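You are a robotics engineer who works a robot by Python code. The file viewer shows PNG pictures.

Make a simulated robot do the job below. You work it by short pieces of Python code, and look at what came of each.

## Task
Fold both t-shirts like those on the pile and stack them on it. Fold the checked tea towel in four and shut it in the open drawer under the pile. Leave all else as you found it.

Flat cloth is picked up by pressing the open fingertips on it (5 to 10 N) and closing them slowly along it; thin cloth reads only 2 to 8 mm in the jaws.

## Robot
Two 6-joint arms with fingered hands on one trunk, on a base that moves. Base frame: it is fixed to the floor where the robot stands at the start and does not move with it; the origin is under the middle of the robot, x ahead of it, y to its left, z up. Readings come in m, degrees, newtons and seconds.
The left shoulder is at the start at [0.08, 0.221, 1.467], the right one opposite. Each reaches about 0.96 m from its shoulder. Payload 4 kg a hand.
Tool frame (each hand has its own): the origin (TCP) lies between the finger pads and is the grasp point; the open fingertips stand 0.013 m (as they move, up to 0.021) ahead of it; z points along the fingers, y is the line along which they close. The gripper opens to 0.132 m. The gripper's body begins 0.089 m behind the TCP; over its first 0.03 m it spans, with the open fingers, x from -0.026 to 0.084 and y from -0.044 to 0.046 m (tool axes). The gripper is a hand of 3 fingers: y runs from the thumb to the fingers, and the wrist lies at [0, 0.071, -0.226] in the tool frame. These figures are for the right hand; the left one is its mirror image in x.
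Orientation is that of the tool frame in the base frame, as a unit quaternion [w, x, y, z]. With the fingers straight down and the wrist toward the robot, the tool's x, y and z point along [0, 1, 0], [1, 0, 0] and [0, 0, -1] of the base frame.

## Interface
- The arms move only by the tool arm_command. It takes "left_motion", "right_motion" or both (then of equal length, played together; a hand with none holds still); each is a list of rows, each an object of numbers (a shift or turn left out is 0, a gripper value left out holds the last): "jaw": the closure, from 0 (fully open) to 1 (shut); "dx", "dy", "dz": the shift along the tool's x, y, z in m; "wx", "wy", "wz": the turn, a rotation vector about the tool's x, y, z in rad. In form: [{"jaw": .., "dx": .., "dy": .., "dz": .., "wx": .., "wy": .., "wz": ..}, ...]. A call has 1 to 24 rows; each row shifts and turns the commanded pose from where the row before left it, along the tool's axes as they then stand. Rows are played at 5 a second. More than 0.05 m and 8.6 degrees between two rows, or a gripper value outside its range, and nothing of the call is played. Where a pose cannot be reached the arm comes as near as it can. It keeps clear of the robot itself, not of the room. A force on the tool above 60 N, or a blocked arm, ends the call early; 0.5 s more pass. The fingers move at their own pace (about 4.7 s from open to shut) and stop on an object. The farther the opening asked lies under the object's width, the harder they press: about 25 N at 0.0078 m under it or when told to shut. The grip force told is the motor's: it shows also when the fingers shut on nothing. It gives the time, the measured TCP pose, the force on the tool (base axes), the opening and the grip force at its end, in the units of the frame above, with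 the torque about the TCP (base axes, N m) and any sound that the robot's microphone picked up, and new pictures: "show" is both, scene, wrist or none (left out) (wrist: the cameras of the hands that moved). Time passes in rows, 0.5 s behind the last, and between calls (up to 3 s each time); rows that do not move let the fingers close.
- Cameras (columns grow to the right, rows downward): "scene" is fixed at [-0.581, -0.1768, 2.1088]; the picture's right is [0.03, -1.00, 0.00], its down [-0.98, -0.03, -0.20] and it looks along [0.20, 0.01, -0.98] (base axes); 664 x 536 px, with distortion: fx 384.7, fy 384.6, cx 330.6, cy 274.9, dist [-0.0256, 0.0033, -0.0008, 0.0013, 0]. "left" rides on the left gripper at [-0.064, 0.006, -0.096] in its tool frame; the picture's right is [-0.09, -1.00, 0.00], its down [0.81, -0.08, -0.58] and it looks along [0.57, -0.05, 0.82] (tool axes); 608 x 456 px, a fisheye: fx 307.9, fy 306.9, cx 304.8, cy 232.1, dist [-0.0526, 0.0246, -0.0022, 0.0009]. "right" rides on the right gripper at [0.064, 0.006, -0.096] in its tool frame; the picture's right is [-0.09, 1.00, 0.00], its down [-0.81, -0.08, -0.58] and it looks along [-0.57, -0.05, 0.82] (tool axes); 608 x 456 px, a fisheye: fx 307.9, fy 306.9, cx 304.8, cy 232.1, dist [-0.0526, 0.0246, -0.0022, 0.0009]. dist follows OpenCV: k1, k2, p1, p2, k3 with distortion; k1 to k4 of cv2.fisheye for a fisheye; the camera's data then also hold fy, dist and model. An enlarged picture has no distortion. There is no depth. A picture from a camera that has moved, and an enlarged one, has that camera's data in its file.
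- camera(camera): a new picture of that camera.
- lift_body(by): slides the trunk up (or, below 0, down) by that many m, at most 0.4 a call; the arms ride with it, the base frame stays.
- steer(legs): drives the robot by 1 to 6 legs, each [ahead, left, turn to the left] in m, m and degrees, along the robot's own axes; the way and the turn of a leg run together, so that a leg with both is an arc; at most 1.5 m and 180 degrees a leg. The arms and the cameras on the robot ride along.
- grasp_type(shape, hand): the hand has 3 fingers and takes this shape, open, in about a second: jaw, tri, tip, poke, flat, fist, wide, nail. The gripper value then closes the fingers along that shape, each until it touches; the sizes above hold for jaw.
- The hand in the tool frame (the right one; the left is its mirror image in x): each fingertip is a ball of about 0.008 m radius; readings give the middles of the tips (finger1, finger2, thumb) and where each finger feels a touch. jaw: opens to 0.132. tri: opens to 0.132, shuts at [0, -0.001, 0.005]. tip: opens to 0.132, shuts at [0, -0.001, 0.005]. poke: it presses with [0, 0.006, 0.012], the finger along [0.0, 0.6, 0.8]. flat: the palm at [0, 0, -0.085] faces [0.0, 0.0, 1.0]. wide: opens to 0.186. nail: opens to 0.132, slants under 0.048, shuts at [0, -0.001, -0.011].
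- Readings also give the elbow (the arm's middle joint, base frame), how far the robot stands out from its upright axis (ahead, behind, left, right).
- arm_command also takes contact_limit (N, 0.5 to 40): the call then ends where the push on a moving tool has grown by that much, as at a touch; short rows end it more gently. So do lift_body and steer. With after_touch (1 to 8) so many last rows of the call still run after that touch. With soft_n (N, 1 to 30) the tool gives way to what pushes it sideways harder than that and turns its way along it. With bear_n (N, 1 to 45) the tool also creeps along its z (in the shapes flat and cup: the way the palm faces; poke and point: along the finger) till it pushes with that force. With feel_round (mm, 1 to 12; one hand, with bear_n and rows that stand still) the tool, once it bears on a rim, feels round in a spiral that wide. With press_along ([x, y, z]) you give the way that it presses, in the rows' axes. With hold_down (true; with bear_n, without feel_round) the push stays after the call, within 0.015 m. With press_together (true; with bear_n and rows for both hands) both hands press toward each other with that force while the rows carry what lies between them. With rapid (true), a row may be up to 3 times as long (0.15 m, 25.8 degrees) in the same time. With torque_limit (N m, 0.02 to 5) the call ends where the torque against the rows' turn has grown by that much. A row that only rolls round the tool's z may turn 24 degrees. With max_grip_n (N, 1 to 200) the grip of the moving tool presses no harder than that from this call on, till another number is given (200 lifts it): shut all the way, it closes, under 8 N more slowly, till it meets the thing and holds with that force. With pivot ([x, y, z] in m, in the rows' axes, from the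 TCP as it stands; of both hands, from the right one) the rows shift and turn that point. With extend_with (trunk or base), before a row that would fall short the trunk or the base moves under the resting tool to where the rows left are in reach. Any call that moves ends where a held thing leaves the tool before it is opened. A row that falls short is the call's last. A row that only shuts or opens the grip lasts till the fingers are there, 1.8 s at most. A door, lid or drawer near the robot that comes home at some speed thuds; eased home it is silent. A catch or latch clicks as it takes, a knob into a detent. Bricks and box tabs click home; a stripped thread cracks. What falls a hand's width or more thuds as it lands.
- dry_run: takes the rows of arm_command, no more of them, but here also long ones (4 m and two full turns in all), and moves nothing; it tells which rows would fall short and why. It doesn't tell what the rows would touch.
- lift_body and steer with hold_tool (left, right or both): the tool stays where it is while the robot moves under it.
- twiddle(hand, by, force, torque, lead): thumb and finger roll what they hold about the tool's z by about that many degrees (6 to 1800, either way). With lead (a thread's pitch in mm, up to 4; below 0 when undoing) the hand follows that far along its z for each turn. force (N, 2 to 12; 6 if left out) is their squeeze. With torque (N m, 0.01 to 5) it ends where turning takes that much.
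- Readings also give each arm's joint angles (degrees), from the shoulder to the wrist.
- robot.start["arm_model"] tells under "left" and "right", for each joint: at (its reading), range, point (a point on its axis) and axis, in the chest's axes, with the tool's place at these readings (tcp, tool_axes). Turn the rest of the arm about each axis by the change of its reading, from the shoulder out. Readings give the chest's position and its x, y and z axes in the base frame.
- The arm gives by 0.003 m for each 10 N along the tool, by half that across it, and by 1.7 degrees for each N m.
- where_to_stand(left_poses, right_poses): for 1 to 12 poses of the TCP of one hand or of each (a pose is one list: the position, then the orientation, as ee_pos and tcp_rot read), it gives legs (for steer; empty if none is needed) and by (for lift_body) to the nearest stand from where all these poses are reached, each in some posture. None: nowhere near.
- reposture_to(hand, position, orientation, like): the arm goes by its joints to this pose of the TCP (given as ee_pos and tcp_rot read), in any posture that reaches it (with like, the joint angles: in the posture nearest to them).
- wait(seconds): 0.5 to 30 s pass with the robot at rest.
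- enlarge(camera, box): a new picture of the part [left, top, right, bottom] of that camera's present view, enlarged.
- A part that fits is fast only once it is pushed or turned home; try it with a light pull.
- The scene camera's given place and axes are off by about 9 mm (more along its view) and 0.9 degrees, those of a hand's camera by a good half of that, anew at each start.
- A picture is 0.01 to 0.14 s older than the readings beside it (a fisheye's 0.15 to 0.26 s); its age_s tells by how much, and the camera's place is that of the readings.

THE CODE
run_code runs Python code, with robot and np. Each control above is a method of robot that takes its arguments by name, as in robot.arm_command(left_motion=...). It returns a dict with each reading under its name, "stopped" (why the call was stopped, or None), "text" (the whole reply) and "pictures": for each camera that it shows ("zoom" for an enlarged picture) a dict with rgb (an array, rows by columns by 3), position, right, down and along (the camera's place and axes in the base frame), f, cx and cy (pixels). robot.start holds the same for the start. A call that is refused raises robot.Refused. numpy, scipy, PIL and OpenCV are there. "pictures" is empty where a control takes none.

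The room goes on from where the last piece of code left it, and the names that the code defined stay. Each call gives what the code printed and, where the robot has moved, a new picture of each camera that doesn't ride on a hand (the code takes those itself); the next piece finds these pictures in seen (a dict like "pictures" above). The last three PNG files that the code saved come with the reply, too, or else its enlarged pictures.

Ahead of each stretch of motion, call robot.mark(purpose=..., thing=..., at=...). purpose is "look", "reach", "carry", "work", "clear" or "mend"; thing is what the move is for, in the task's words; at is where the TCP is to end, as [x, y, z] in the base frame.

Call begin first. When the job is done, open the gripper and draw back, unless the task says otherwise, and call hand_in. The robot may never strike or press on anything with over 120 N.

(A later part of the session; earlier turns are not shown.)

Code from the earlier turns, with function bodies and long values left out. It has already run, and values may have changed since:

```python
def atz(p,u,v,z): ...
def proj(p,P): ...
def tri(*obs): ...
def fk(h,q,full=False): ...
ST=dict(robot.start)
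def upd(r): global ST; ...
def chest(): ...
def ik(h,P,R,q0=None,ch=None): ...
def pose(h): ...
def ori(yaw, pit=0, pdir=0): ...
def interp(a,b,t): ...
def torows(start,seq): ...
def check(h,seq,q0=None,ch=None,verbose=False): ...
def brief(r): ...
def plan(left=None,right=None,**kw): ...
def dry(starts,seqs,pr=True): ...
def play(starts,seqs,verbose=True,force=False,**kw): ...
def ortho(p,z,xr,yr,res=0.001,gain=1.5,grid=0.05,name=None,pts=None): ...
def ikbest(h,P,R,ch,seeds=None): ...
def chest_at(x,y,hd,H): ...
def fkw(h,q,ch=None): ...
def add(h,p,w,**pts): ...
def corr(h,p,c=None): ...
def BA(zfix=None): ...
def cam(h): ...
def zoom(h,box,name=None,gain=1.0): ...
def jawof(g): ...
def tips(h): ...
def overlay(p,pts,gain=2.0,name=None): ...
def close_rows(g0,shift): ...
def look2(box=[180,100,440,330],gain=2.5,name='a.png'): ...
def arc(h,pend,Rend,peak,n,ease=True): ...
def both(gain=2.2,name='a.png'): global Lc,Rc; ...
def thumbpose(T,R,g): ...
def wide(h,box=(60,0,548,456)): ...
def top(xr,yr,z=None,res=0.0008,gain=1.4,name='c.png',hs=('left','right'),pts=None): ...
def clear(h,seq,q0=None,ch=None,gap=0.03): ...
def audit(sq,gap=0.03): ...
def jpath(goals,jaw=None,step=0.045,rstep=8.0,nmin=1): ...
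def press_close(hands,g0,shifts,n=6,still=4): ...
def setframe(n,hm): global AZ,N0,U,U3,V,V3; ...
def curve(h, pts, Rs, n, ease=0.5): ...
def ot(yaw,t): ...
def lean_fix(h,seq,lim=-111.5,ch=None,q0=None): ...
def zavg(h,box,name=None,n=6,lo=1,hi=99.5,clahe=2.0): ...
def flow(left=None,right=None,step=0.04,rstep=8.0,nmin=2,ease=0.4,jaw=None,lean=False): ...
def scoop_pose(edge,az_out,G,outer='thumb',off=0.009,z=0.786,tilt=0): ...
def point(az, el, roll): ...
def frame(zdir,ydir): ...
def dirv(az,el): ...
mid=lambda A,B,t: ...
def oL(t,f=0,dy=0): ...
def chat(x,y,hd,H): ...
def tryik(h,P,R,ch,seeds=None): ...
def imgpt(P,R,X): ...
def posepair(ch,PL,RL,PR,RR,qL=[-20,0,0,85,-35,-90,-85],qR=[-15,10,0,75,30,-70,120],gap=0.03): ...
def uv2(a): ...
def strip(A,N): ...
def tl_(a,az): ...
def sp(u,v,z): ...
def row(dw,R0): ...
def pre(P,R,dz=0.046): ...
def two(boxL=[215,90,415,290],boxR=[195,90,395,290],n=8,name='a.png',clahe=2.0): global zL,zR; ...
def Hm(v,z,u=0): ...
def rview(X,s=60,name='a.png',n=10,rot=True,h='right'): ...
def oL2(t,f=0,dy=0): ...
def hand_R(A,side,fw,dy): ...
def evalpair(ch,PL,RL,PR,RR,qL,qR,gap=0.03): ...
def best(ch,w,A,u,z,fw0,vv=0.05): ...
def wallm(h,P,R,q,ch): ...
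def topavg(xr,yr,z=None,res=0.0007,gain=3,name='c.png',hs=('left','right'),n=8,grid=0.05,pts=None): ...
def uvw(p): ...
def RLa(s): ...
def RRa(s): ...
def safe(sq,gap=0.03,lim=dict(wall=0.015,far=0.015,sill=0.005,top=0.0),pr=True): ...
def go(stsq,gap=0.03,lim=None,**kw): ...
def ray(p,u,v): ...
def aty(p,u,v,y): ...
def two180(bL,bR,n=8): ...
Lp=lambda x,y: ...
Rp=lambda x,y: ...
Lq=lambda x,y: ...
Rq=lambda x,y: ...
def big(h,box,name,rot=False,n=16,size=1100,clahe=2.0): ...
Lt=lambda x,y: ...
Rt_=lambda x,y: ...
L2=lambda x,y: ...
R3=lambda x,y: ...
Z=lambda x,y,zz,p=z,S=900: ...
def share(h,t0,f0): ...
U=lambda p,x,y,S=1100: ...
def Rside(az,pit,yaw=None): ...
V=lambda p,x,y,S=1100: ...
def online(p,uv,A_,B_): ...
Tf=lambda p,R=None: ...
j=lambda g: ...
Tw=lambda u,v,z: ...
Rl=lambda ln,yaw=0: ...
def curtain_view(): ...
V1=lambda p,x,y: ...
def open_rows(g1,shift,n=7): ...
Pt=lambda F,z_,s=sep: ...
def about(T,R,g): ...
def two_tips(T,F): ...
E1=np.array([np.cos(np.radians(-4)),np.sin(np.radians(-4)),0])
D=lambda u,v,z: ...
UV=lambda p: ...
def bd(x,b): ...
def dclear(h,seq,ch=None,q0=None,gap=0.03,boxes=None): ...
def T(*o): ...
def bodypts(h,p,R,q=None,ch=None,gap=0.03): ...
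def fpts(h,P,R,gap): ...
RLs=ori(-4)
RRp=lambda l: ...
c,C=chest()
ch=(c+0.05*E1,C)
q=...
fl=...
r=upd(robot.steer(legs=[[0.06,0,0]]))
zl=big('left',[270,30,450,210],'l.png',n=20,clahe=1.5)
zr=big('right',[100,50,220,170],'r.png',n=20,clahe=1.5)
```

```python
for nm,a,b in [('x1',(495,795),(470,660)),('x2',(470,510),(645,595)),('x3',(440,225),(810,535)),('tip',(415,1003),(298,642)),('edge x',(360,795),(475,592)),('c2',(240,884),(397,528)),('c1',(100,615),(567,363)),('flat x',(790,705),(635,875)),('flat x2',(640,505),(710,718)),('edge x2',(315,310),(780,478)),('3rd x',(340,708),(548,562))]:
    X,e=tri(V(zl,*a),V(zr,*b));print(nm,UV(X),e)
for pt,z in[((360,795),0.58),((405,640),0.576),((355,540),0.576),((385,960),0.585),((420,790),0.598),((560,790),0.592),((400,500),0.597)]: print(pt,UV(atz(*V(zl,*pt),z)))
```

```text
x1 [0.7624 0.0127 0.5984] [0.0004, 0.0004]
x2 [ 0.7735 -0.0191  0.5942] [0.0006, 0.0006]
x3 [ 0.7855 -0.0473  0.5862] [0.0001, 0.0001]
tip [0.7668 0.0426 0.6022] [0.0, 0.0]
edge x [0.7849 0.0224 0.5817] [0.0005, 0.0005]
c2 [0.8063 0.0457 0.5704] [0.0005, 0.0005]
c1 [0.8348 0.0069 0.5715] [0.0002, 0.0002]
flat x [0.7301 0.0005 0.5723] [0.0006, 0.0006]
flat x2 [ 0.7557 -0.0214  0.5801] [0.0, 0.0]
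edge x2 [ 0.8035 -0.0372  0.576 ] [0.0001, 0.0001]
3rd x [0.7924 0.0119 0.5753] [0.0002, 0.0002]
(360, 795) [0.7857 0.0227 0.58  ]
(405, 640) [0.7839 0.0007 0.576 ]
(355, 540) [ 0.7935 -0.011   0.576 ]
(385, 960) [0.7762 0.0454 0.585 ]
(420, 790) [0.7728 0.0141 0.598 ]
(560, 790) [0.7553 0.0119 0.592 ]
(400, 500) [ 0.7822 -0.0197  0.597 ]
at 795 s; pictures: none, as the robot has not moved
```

```python
RLs=ori(-4,1.0,-4)
f=flow(left=[(D(0.764,0.014,0.645),ori(-4,10,-4)),(D(0.758,0.012,0.615),RLs)],step=0.018,rstep=5,ease=0.5)
print(dclear('left',f[1]['left'],gap=0.056))
r=go(f,gap=0.056,lim={})
r=upd(robot.wait(seconds=0.5));f0=np.array(ST['left_force']);t0=np.array(ST['left_ft_torque']);print(f0,t0,[UV(t) for t in tips('left')])
robot.mark(purpose='work',thing='pleat in the tea towel',at=D(0.761,0.012,0.587).round(3).tolist())
f=flow(left=[(D(0.746,0.012,0.604),RLs),(D(0.736,0.012,0.592),RLs)],step=0.005,ease=0.2)
r=go(f,gap=0.056,lim={},contact_limit=4)
print([UV(t) for t in tips('left')])
both(2.0,'a.png')
zl=big('left',[130,60,430,300],'l.png',n=8,clahe=1.5)
zr=big('right',[100,40,240,180],'r.png',n=12,clahe=1.5)
```

```text
({'floor': 0.034, 'chest': 0.049}, 0.0, array([ -17.,   28.,    0.,   46.,   11., -112.,   18.]))
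left 6 {'wall': 0.741, 'far': 0.327, 'sill': 0.558, 'top': 0.094, 'ik': 0.0} [ -17.   28.    0.   46.   11. -112.   18.]
between 0.12
t=796.7 stopped=None
 left p=[0.7573, -0.0412, 0.6148] F=[-0.2, 0.1, 0.0] gap=0.0555 gf=0.1 q=[-16.9, 27.6, 0.0, 47.3, 11.6, -112.2, 17.7]
 right p=[0.5953, -0.2303, 0.7639] F=[-1.6, -2.9, -0.6] gap=0.0077 gf=0.0 q=[-6.0, -35.0, 0.0, 130.4, 41.4, -63.5, 74.8]
[-0.3  0.2  0. ] [-0.05 -0.02  0.04] [array([ 0.795 , -0.0003,  0.6105]), array([0.7948, 0.0232, 0.6106]), array([0.7225, 0.0121, 0.6108])]
left 8 {'wall': 0.763, 'far': 0.33, 'sill': 0.56, 'top': 0.102, 'ik': 0.0} [ -18.   25.    0.   47.   12. -109.   18.]
between 0.149
t=799.2 stopped=None
 left p=[0.7341, -0.0395, 0.5918] F=[-0.4, -0.1, -0.2] gap=0.0555 gf=0.0 q=[-17.9, 24.9, 0.0, 47.6, 11.7, -109.8, 18.3]
 right p=[0.5951, -0.2302, 0.7639] F=[-1.6, -3.3, -0.8] gap=0.0077 gf=0.0 q=[-6.0, -34.9, 0.0, 130.4, 41.4, -63.5, 74.8]
[array([ 0.7714, -0.0003,  0.587 ]), array([0.7712, 0.0232, 0.5874]), array([0.6989, 0.012 , 0.5878])]
at 799 s; pictures: scene, a.png, l.png, r.png
```

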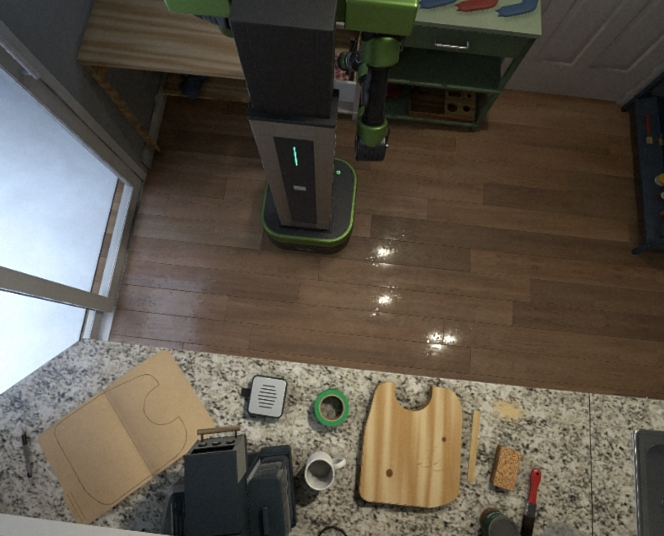

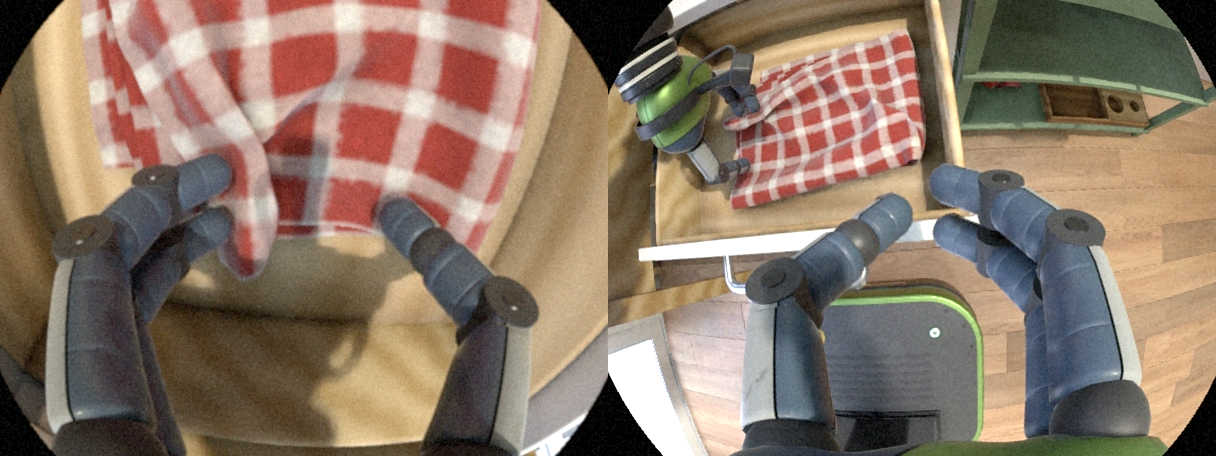

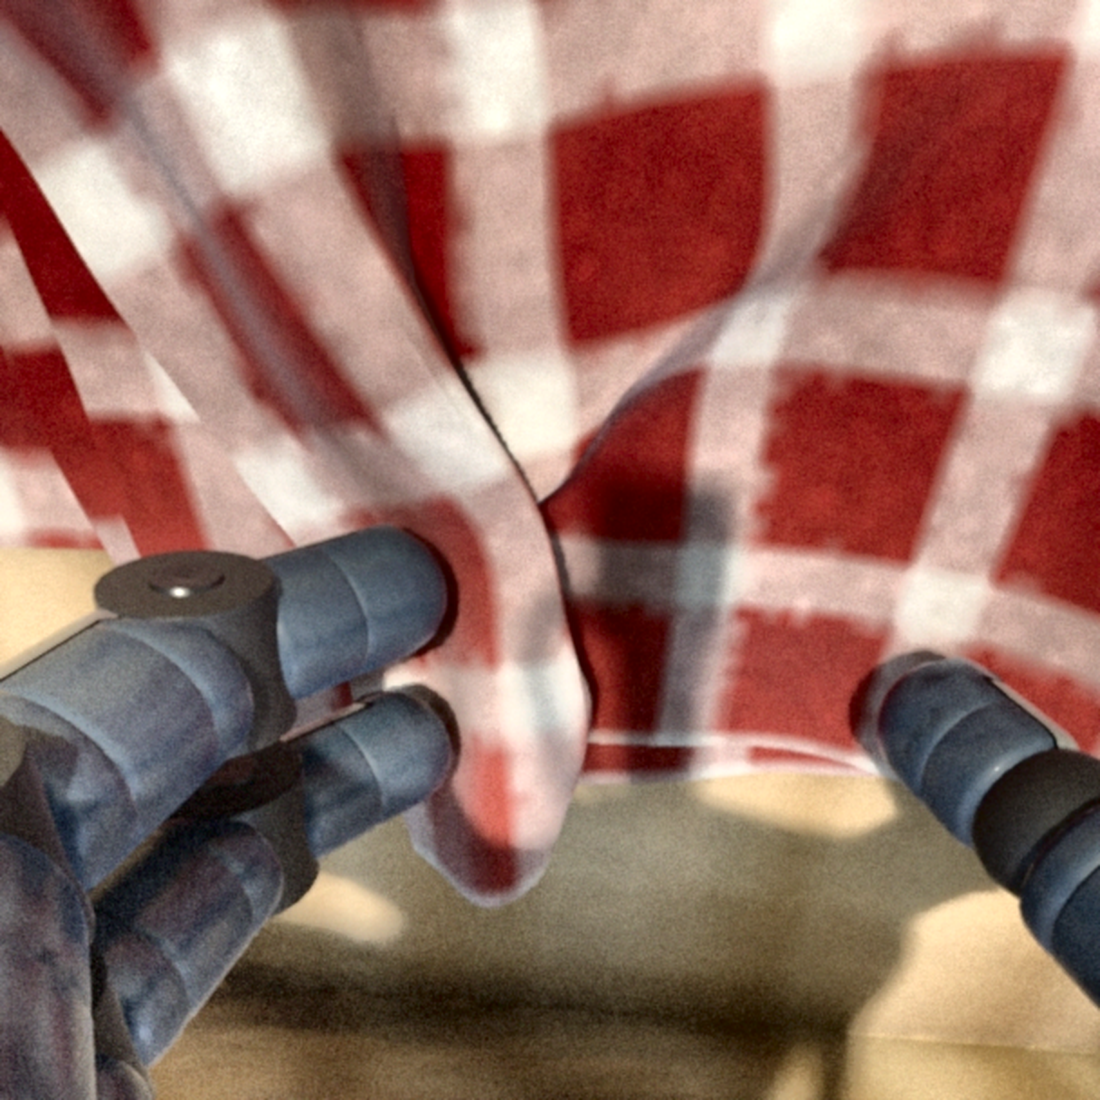

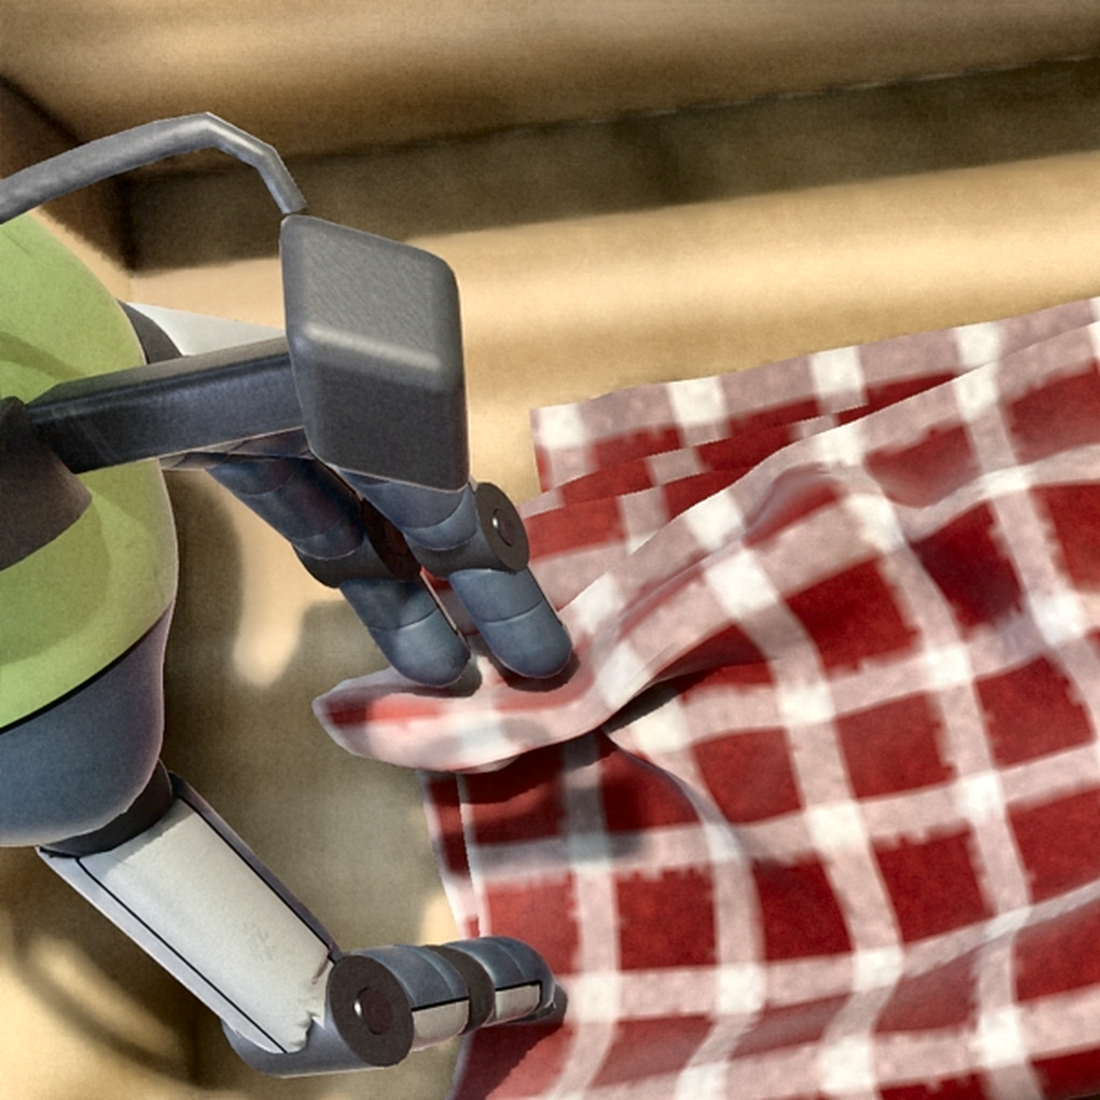

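```python
for pt,z in[((290,540),0.577),((235,455),0.577),((385,672),0.578),((385,672),0.583),((410,820),0.58),((590,710),0.595),((500,700),0.597),((490,905),0.598)]: print(pt,UV(atz(*V(zl,*pt),z)))
for t in tips('left'):
    print(proj(zl,np.array([t,t-[0,0,0.008],t-[0,0,0.013]]))*1100/608)
zl6=big('left',[195,150,285,240],'l.png',n=20,clahe=1.5)
zr6=big('right',[125,90,175,140],'r.png',n=24,clahe=1.5)
```

```text
(290, 540) [ 0.7856 -0.0029  0.577 ]
(235, 455) [ 0.7907 -0.0132  0.577 ]
(385, 672) [0.7747 0.0152 0.578 ]
(385, 672) [0.7731 0.0121 0.583 ]
(410, 820) [0.7725 0.0405 0.58  ]
(590, 710) [0.7446 0.0075 0.595 ]
(500, 700) [0.7552 0.006  0.597 ]
(490, 905) [0.7568 0.0394 0.598 ]
[[380.2269 601.5677]
 [397.3713 574.9231]
 [407.1271 559.7612]]
[[396.9638 758.2262]
 [411.4405 726.4065]
 [419.7613 708.1173]]
[[933.5013 739.9728]
 [920.1996 708.1255]
 [912.5742 689.8685]]
at 799 s; pictures: l.png, r.png
```

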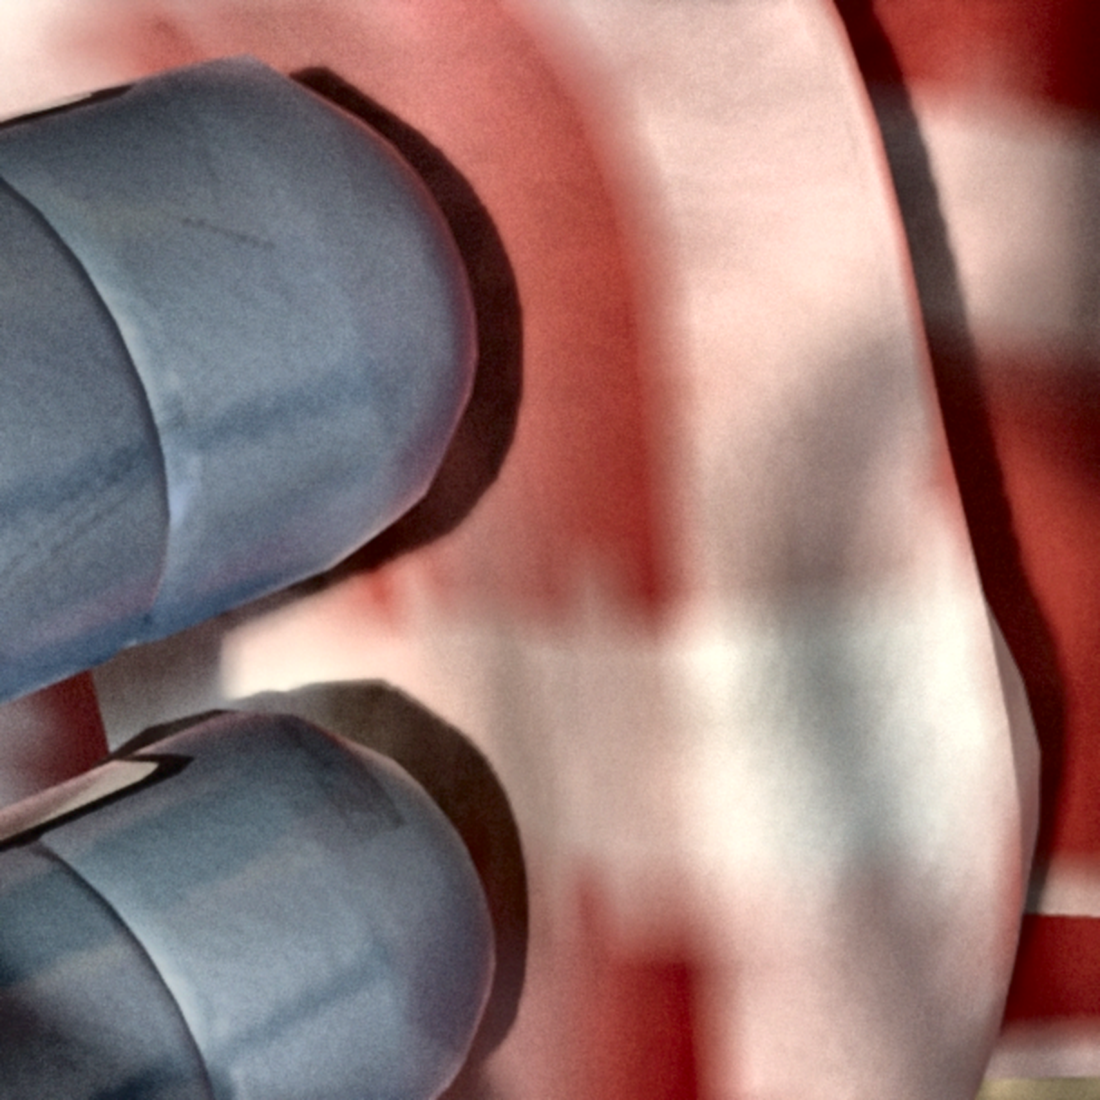

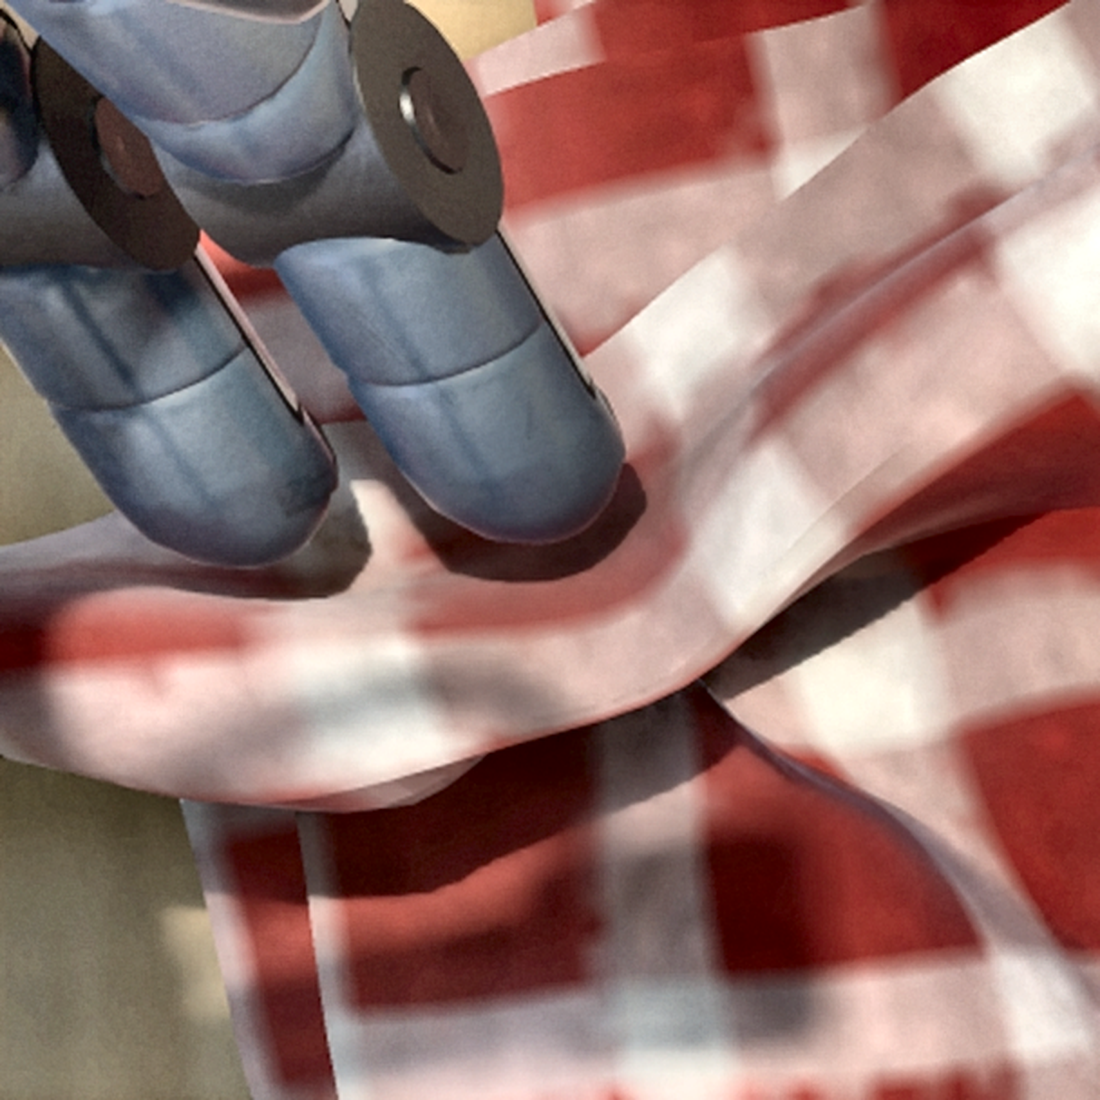

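```python
p,R=pose('left')
r=upd(robot.arm_command(left_motion=[row(-0.001*E1+np.array([0,0,-0.002]),R),row(-0.001*E1+np.array([0,0,-0.002]),R)]+[{}]*7,bear_n=4.5));brief(r)
share('left',t0,f0);print([UV(t) for t in tips('left')]);print([l for l in r['text'].split('\n') if 'touch' in l or 'feel' in l])
zl6=big('left',[130,60,430,300],'l.png',n=8,clahe=1.5)
```

```text
t=801.1 stopped=None
 left p=[0.7329, -0.0392, 0.582] F=[-0.8, -0.1, 3.2] gap=0.0564 gf=0.0 q=[-17.9, 25.5, 0.0, 44.7, 11.5, -107.5, 17.8]
 right p=[0.5951, -0.2302, 0.7639] F=[-1.5, -2.7, -1.0] gap=0.0077 gf=0.0 q=[-6.0, -34.9, 0.0, 130.4, 41.4, -63.5, 74.8]
left force tool [-0.3 -0.4 -3.2] torque tool [-0.11  -0.003  0.009] centre of pressure y 0.036
[array([ 0.7702, -0.0001,  0.5774]), array([0.77  , 0.0234, 0.5777]), array([0.6972, 0.0118, 0.5785])]
[]
at 801 s; pictures: scene, l.png
```

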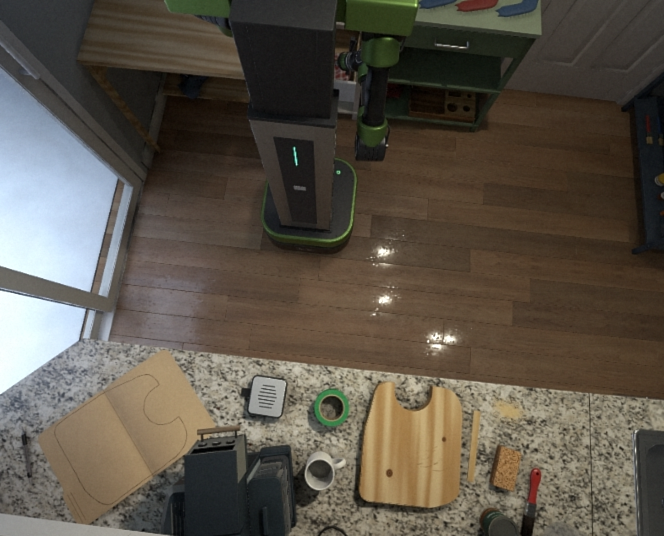

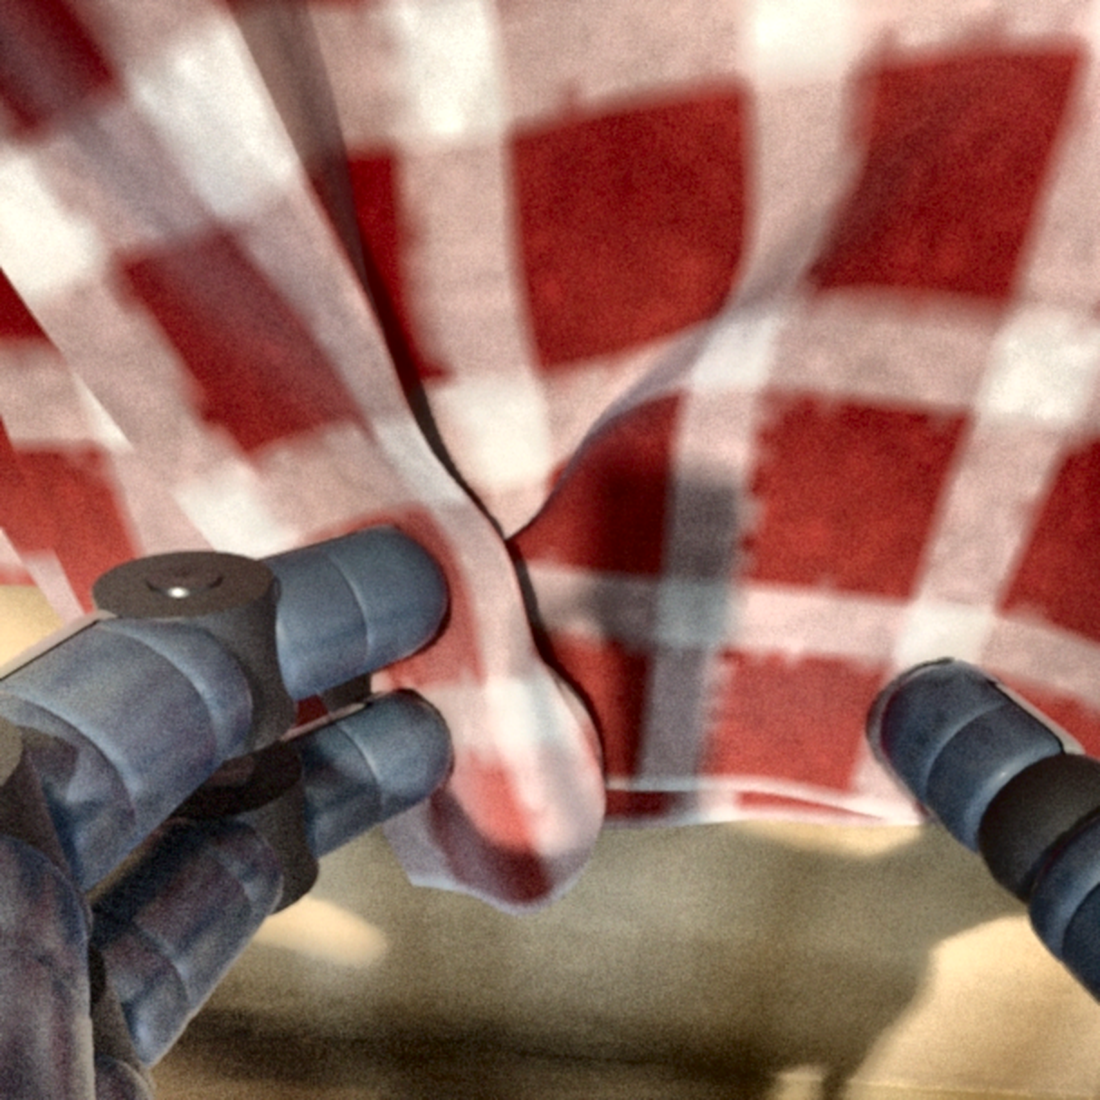

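```python
r=upd(robot.arm_command(left_motion=[dict(wx=-0.0175),dict(wx=-0.0175)]+[{}]*4,bear_n=4.5,pivot=[0,0.036,0.013]));brief(r)
share('left',t0,f0);print([UV(t) for t in tips('left')]);print(r['text'][:1500])
```

```text
t=802.7 stopped=None
 left p=[0.7325, -0.0393, 0.5832] F=[-0.4, -0.5, 4.2] gap=0.0561 gf=0.0 q=[-18.1, 23.8, 0.0, 48.0, 11.3, -107.6, 18.2]
 right p=[0.5952, -0.2303, 0.7639] F=[-1.7, -3.1, -1.0] gap=0.0077 gf=0.1 q=[-6.0, -34.9, 0.0, 130.4, 41.4, -63.5, 74.8]
left force tool [-0.7  0.1 -4.2] torque tool [ 0.124  0.052 -0.007] centre of pressure y -0.0299
[array([ 0.7699, -0.0004,  0.5795]), array([0.7698, 0.0231, 0.5798]), array([0.6967, 0.0119, 0.5777])]
time_s: 802.7
left_ee_pos: [0.7325, -0.0393, 0.5832]
left_tcp_rot: [0.014, 0.732, 0.681, 0.017]
left_force: [-0.4, -0.5, 4.2]
left_mean force: [-1.16, -0.06, 6.31]
left_ft_torque: [0.01, 0.1, 0.05]
left_finger_gap: 0.0561
left_finger_force: 0.0
left_shape: jaw
left_fingertips: [[-0.0122, 0.0363, 0.0052], [0.0113, 0.0361, 0.005], [-0.0001, -0.037, 0.0039]]
left_joint angles: [-18.1, 23.8, 0.0, 48.0, 11.3, -107.6, 18.2]
left_elbow: [0.503, 0.074, 0.955]
right_ee_pos: [0.5952, -0.2303, 0.7639]
right_tcp_rot: [0.01, 0.953, -0.036, 0.301]
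right_force: [-1.7, -3.1, -1.0]
right_mean force: [-1.68, -2.94, -0.85]
right_ft_torque: [0.45, -0.34, 0.21]
right_finger_gap: 0.0077
right_finger_force: 0.1
right_shape: jaw
right_fingertips: [[0.0114, 0.0106, 0.005], [-0.0122, 0.0105, 0.0049], [0.0006, -0.0127, 0.0038]]
right_joint angles: [-6.0, -34.9, 0.0, 130.4, 41.4, -63.5, 74.8]
right_elbow: [0.116, -0.302, 0.954]
left joints allow a turn about the tool's z of: [190.0, -150.0]
trunk travel left (down, up): [-0.536, 0.304]
robot x, y, heading: [0.2324, -0.0716, -4.1]
stands out: [0.62, 0.29, 0.31, 0.3]
chest position: [0.2362, -0.0708, 1.283]
chest axes: [[0.9974, -0.0719, -0.0011], [0.0719, 0.9974, 0.0005], [0.001, -0.0006, 1.0]]
at 803 s; pictures: scene
```

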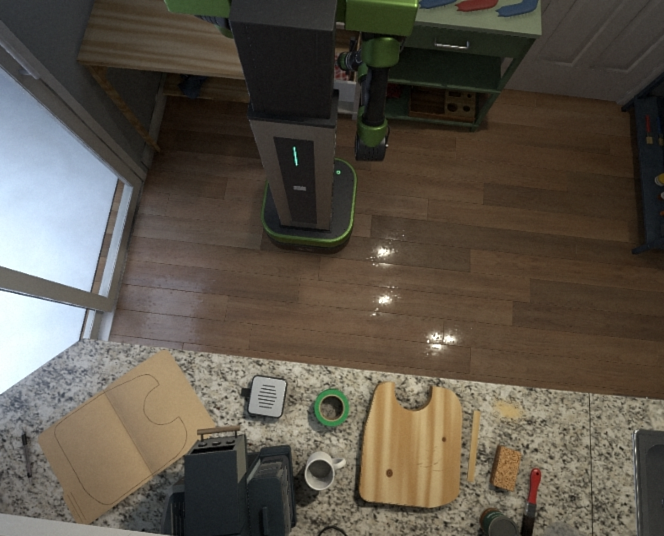

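```python
r=upd(robot.arm_command(left_motion=[dict(wx=0.013),dict(wx=0.013)]+[{}]*3,bear_n=5,pivot=[0,-0.037,0.012]));brief(r)
share('left',t0,f0);print([UV(t) for t in tips('left')])
zl6=big('left',[130,60,430,300],'l.png',n=8,clahe=1.5)
```

```text
t=804.1 stopped=None
 left p=[0.7332, -0.0393, 0.5821] F=[-0.8, -0.6, 3.7] gap=0.0564 gf=0.1 q=[-17.9, 25.2, 0.0, 45.4, 11.5, -107.4, 17.7]
 right p=[0.595, -0.2303, 0.764] F=[-1.7, -3.0, -0.9] gap=0.0077 gf=0.0 q=[-6.0, -34.9, 0.0, 130.4, 41.4, -63.5, 74.8]
left force tool [-0.8 -0.4 -3.7] torque tool [0.075 0.065 0.002] centre of pressure y -0.019
[array([ 0.7705, -0.0003,  0.5777]), array([0.7704, 0.0232, 0.5779]), array([0.6973, 0.0119, 0.5774])]
at 804 s; pictures: scene, l.png
```

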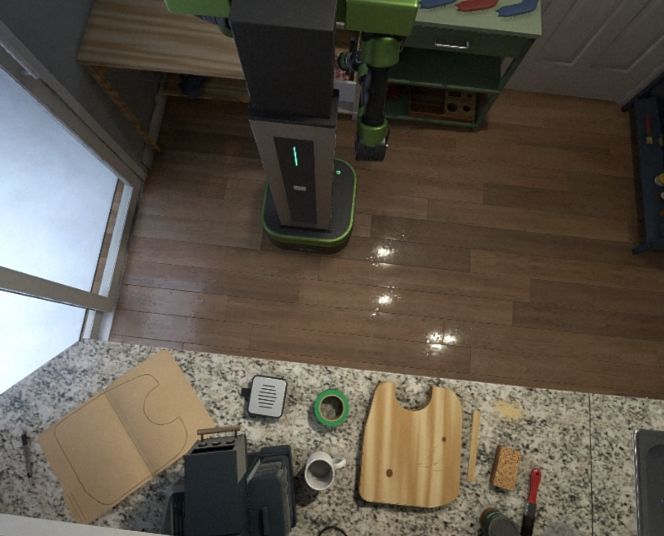

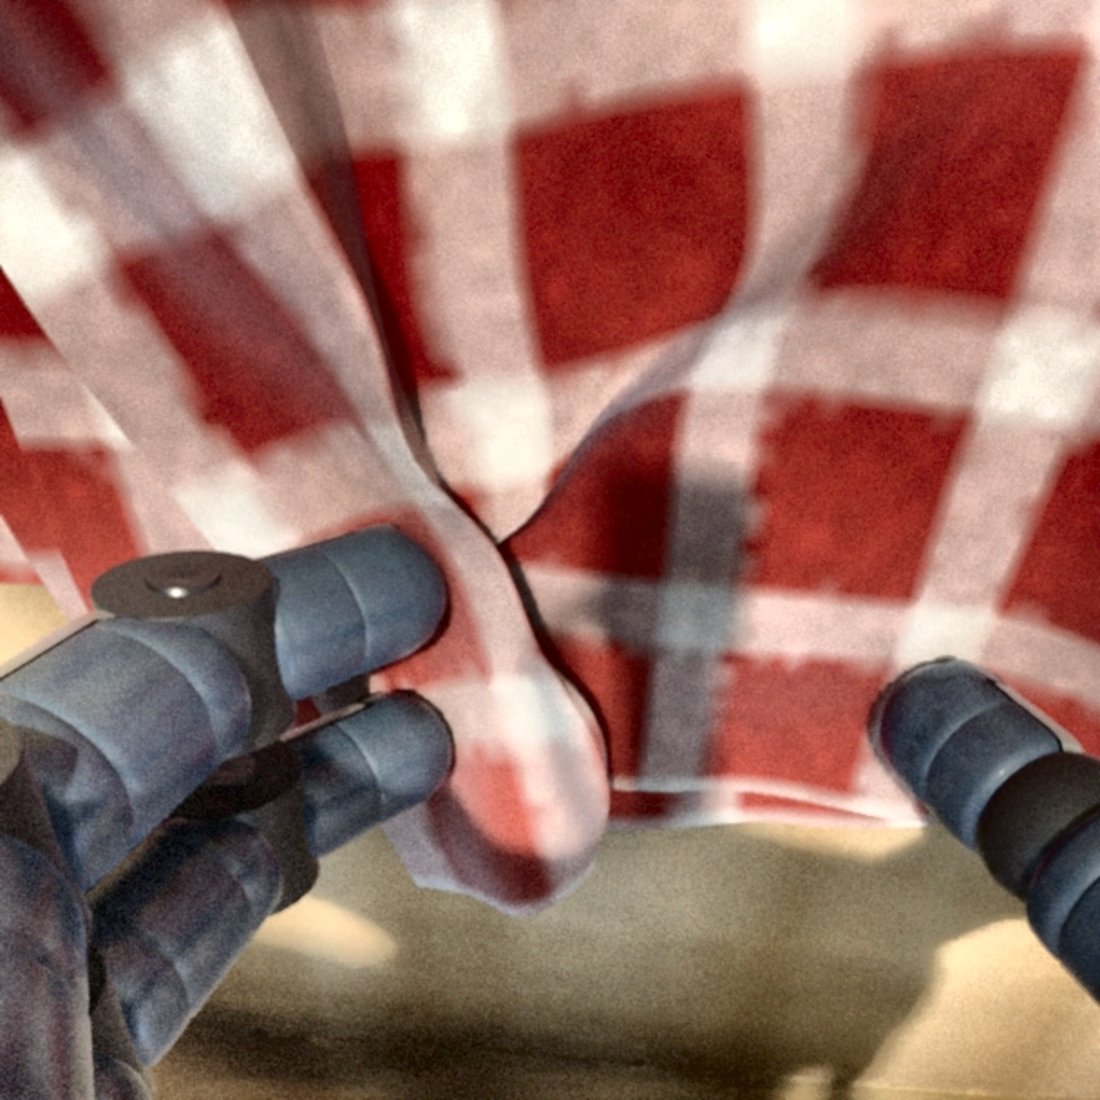

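```python
rs=[dict(jaw=float(jawof(0.056+0.0048*(i+1))),dy=0.0024,wx=0.0007) for i in range(6)]+[{}]
r=upd(robot.arm_command(left_motion=rs,bear_n=5));brief(r)
share('left',t0,f0);print([UV(t) for t in tips('left')])
zl6=big('left',[100,40,460,330],'l.png',n=8,clahe=1.5)
zr=big('right',[100,40,240,180],'r.png',n=12,clahe=1.5)
```

```text
t=806.1 stopped=None
 left p=[0.747, -0.0403, 0.582] F=[-1.5, 0.2, 6.1] gap=0.0775 gf=14.0 q=[-17.4, 29.2, 0.0, 38.6, 11.1, -105.1, 16.7]
 right p=[0.5949, -0.2302, 0.764] F=[-1.4, -3.0, -1.0] gap=0.0077 gf=0.1 q=[-6.0, -34.9, 0.0, 130.4, 41.4, -63.5, 74.8]
left force tool [-0.1 -1.1 -6.1] torque tool [ 0.098 -0.038  0.02 ] centre of pressure y -0.0138
[array([0.7925, 0.    , 0.5783]), array([0.7937, 0.0242, 0.5778]), array([0.6991, 0.0122, 0.5764])]
at 807 s; pictures: scene, l.png, r.png
```

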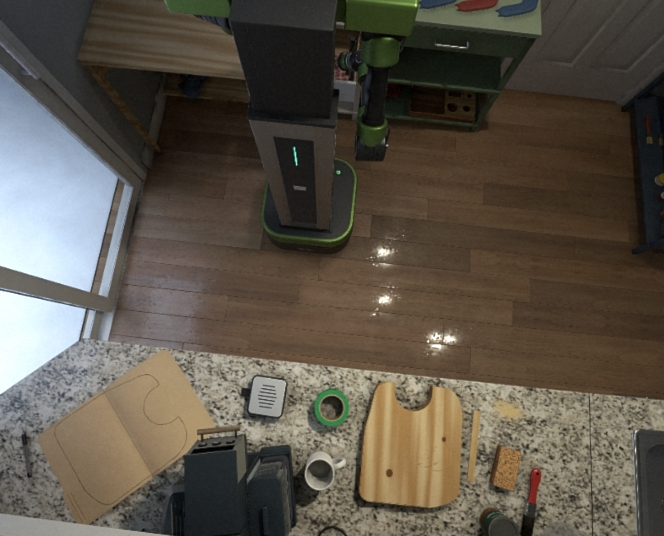

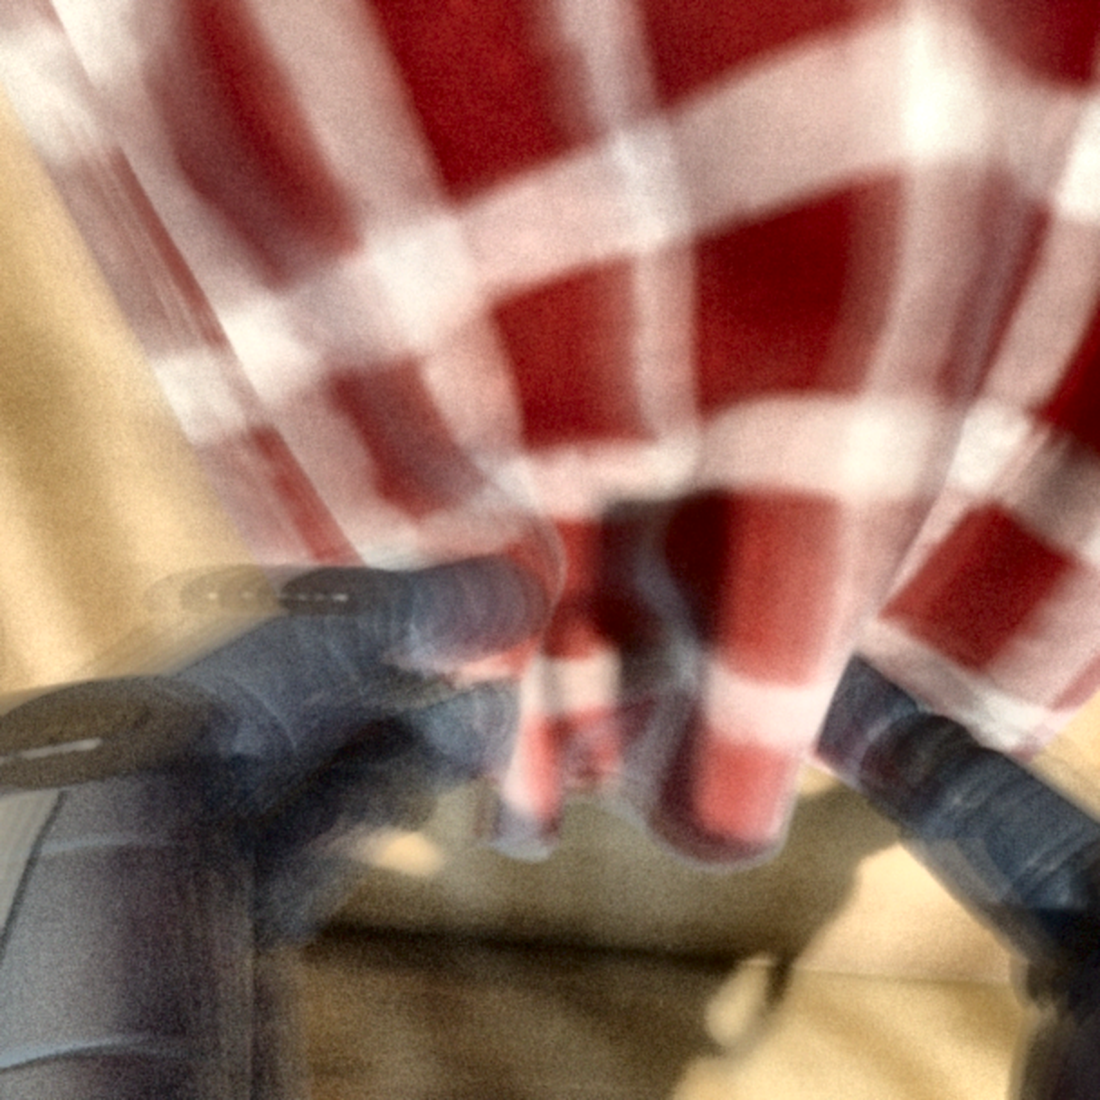

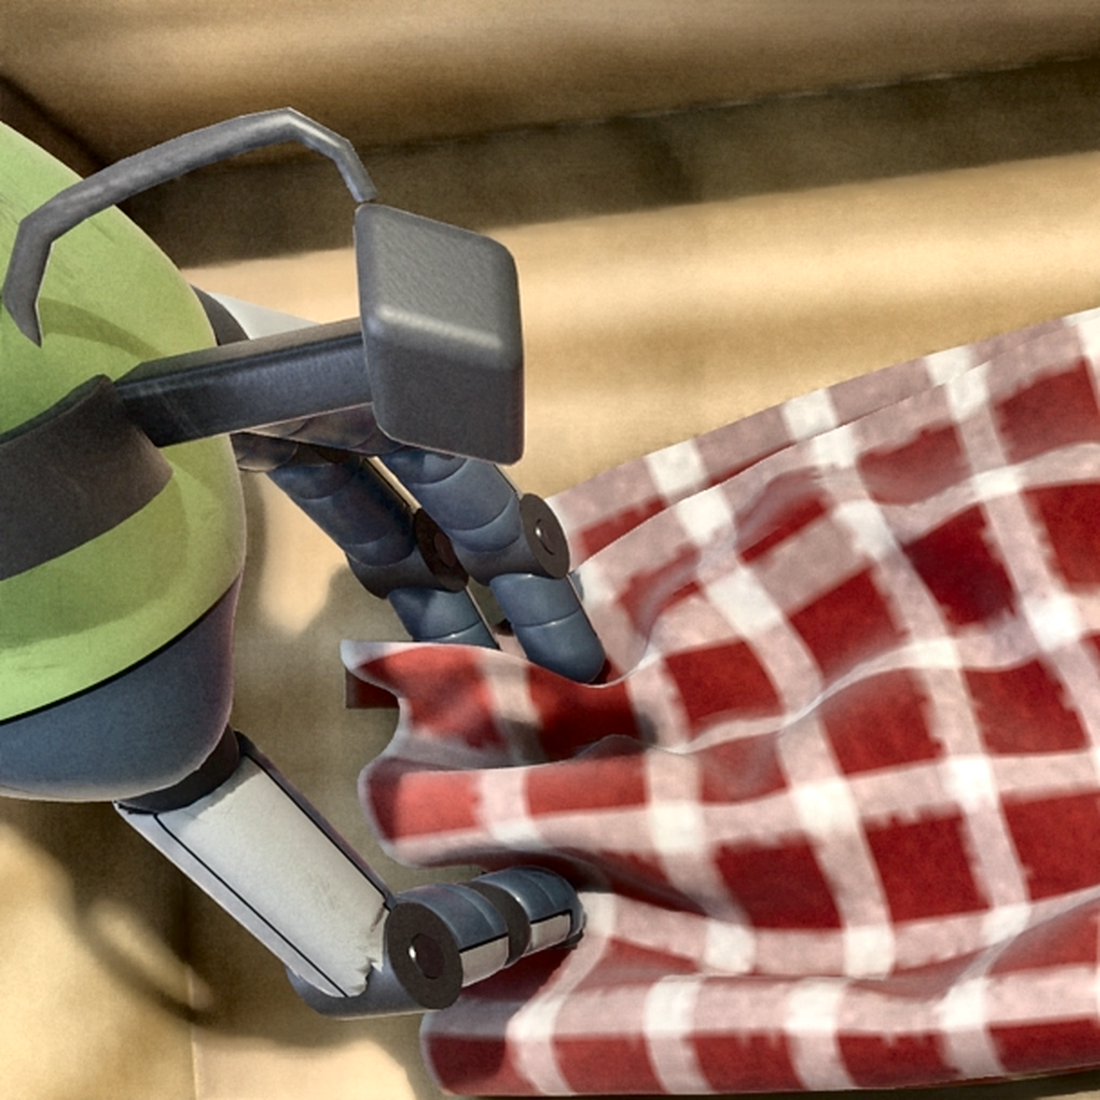

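```python
print([ (round(x.get('jaw',-1),3)) for x in rs]);print(r['text'][:900])
r2=upd(robot.wait(seconds=0.5));brief(r2);print([UV(t) for t in tips('left')]);print(r2['text'][:700])
zl6=big('left',[100,40,460,330],'l.png',n=8,clahe=1.5)
zr=big('right',[100,10,330,240],'r.png',n=12,clahe=1.5)
```

```text
[0.539, 0.503, 0.467, 0.43, 0.394, 0.358, -1]
time_s: 806.1
left_ee_pos: [0.747, -0.0403, 0.582]
left_tcp_rot: [0.006, 0.732, 0.681, 0.008]
left_force: [-1.5, 0.2, 6.1]
left_ft_torque: [-0.08, 0.08, 0.02]
left_finger_gap: 0.0775
left_finger_force: 14.0
left_shape: jaw
left_fingertips: [[-0.0118, 0.0445, 0.0045], [0.0124, 0.0456, 0.0051], [0.0002, -0.049, 0.0046]]
left_joint angles: [-17.4, 29.2, 0.0, 38.6, 11.1, -105.1, 16.7]
left_elbow: [0.531, 0.065, 0.974]
right_ee_pos: [0.5949, -0.2302, 0.764]
right_tcp_rot: [0.01, 0.953, -0.036, 0.301]
right_force: [-1.4, -3.0, -1.0]
right_ft_torque: [0.43, -0.28, 0.2]
right_finger_gap: 0.0077
right_finger_force: 0.1
right_shape: jaw
right_fingertips: [[0.0114, 0.0106, 0.005], [-0.0122, 0.0105, 0.0049], [0.0006, -0.0127, 0.0038]]
right_joint angles: [-6.0, -34.9, 0.0, 130.4, 41.4, -63.5, 74.8]
right_elbow: [0.115, -0.302, 0.954]
left joints allow a turn about the tool's z of: [190.0, -150.0]
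tr
t=807.7 stopped=None
 left p=[0.7479, -0.0405, 0.5819] F=[-0.4, 0.1, 5.1] gap=0.0412 gf=0.3 q=[-17.4, 29.0, 0.0, 38.9, 11.0, -104.9, 16.8]
 right p=[0.595, -0.2302, 0.764] F=[-1.5, -2.9, -0.8] gap=0.0077 gf=0.0 q=[-6.0, -34.9, 0.0, 130.4, 41.4, -63.5, 74.8]
[array([ 0.7766, -0.0003,  0.5774]), array([0.7763, 0.0241, 0.5781]), array([0.7181, 0.0114, 0.5776])]
time_s: 807.7
left_ee_pos: [0.7479, -0.0405, 0.5819]
left_tcp_rot: [0.008, 0.732, 0.681, 0.01]
left_force: [-0.4, 0.1, 5.1]
left_mean force: [-0.26, 0.16, 4.95]
left_ft_torque: [-0.06, -0.15, 0.03]
left_finger_gap: 0.0412
left_finger_force: 0.3
left_shape: jaw
left_fingertips: [[-0.012, 0.0276, 0.0052], [0.0124, 0.0273, 0.0045], [-0.0005, -0.0309, 0.0035]]
left_joint angles: [-17.4, 29.0, 0.0, 38.9, 11.0, -104.9, 16.8]
left_elbow: [0.531, 0.066, 0.974]
right_ee_pos: [0.595, -0.2302, 0.764]
right_tcp_rot: [0.01, 0.953, -0.036, 0.301]
right_force: [-1.5, -2.9, -0.8]
right_mean force: [-1.69, -2.93, -0.86]
right_ft_torque: [0.42, -0.29, 0.19]
right_finger_gap: 0.0077
right_finger_force: 0.0
rig
at 808 s; pictures: scene, l.png, r.png
```

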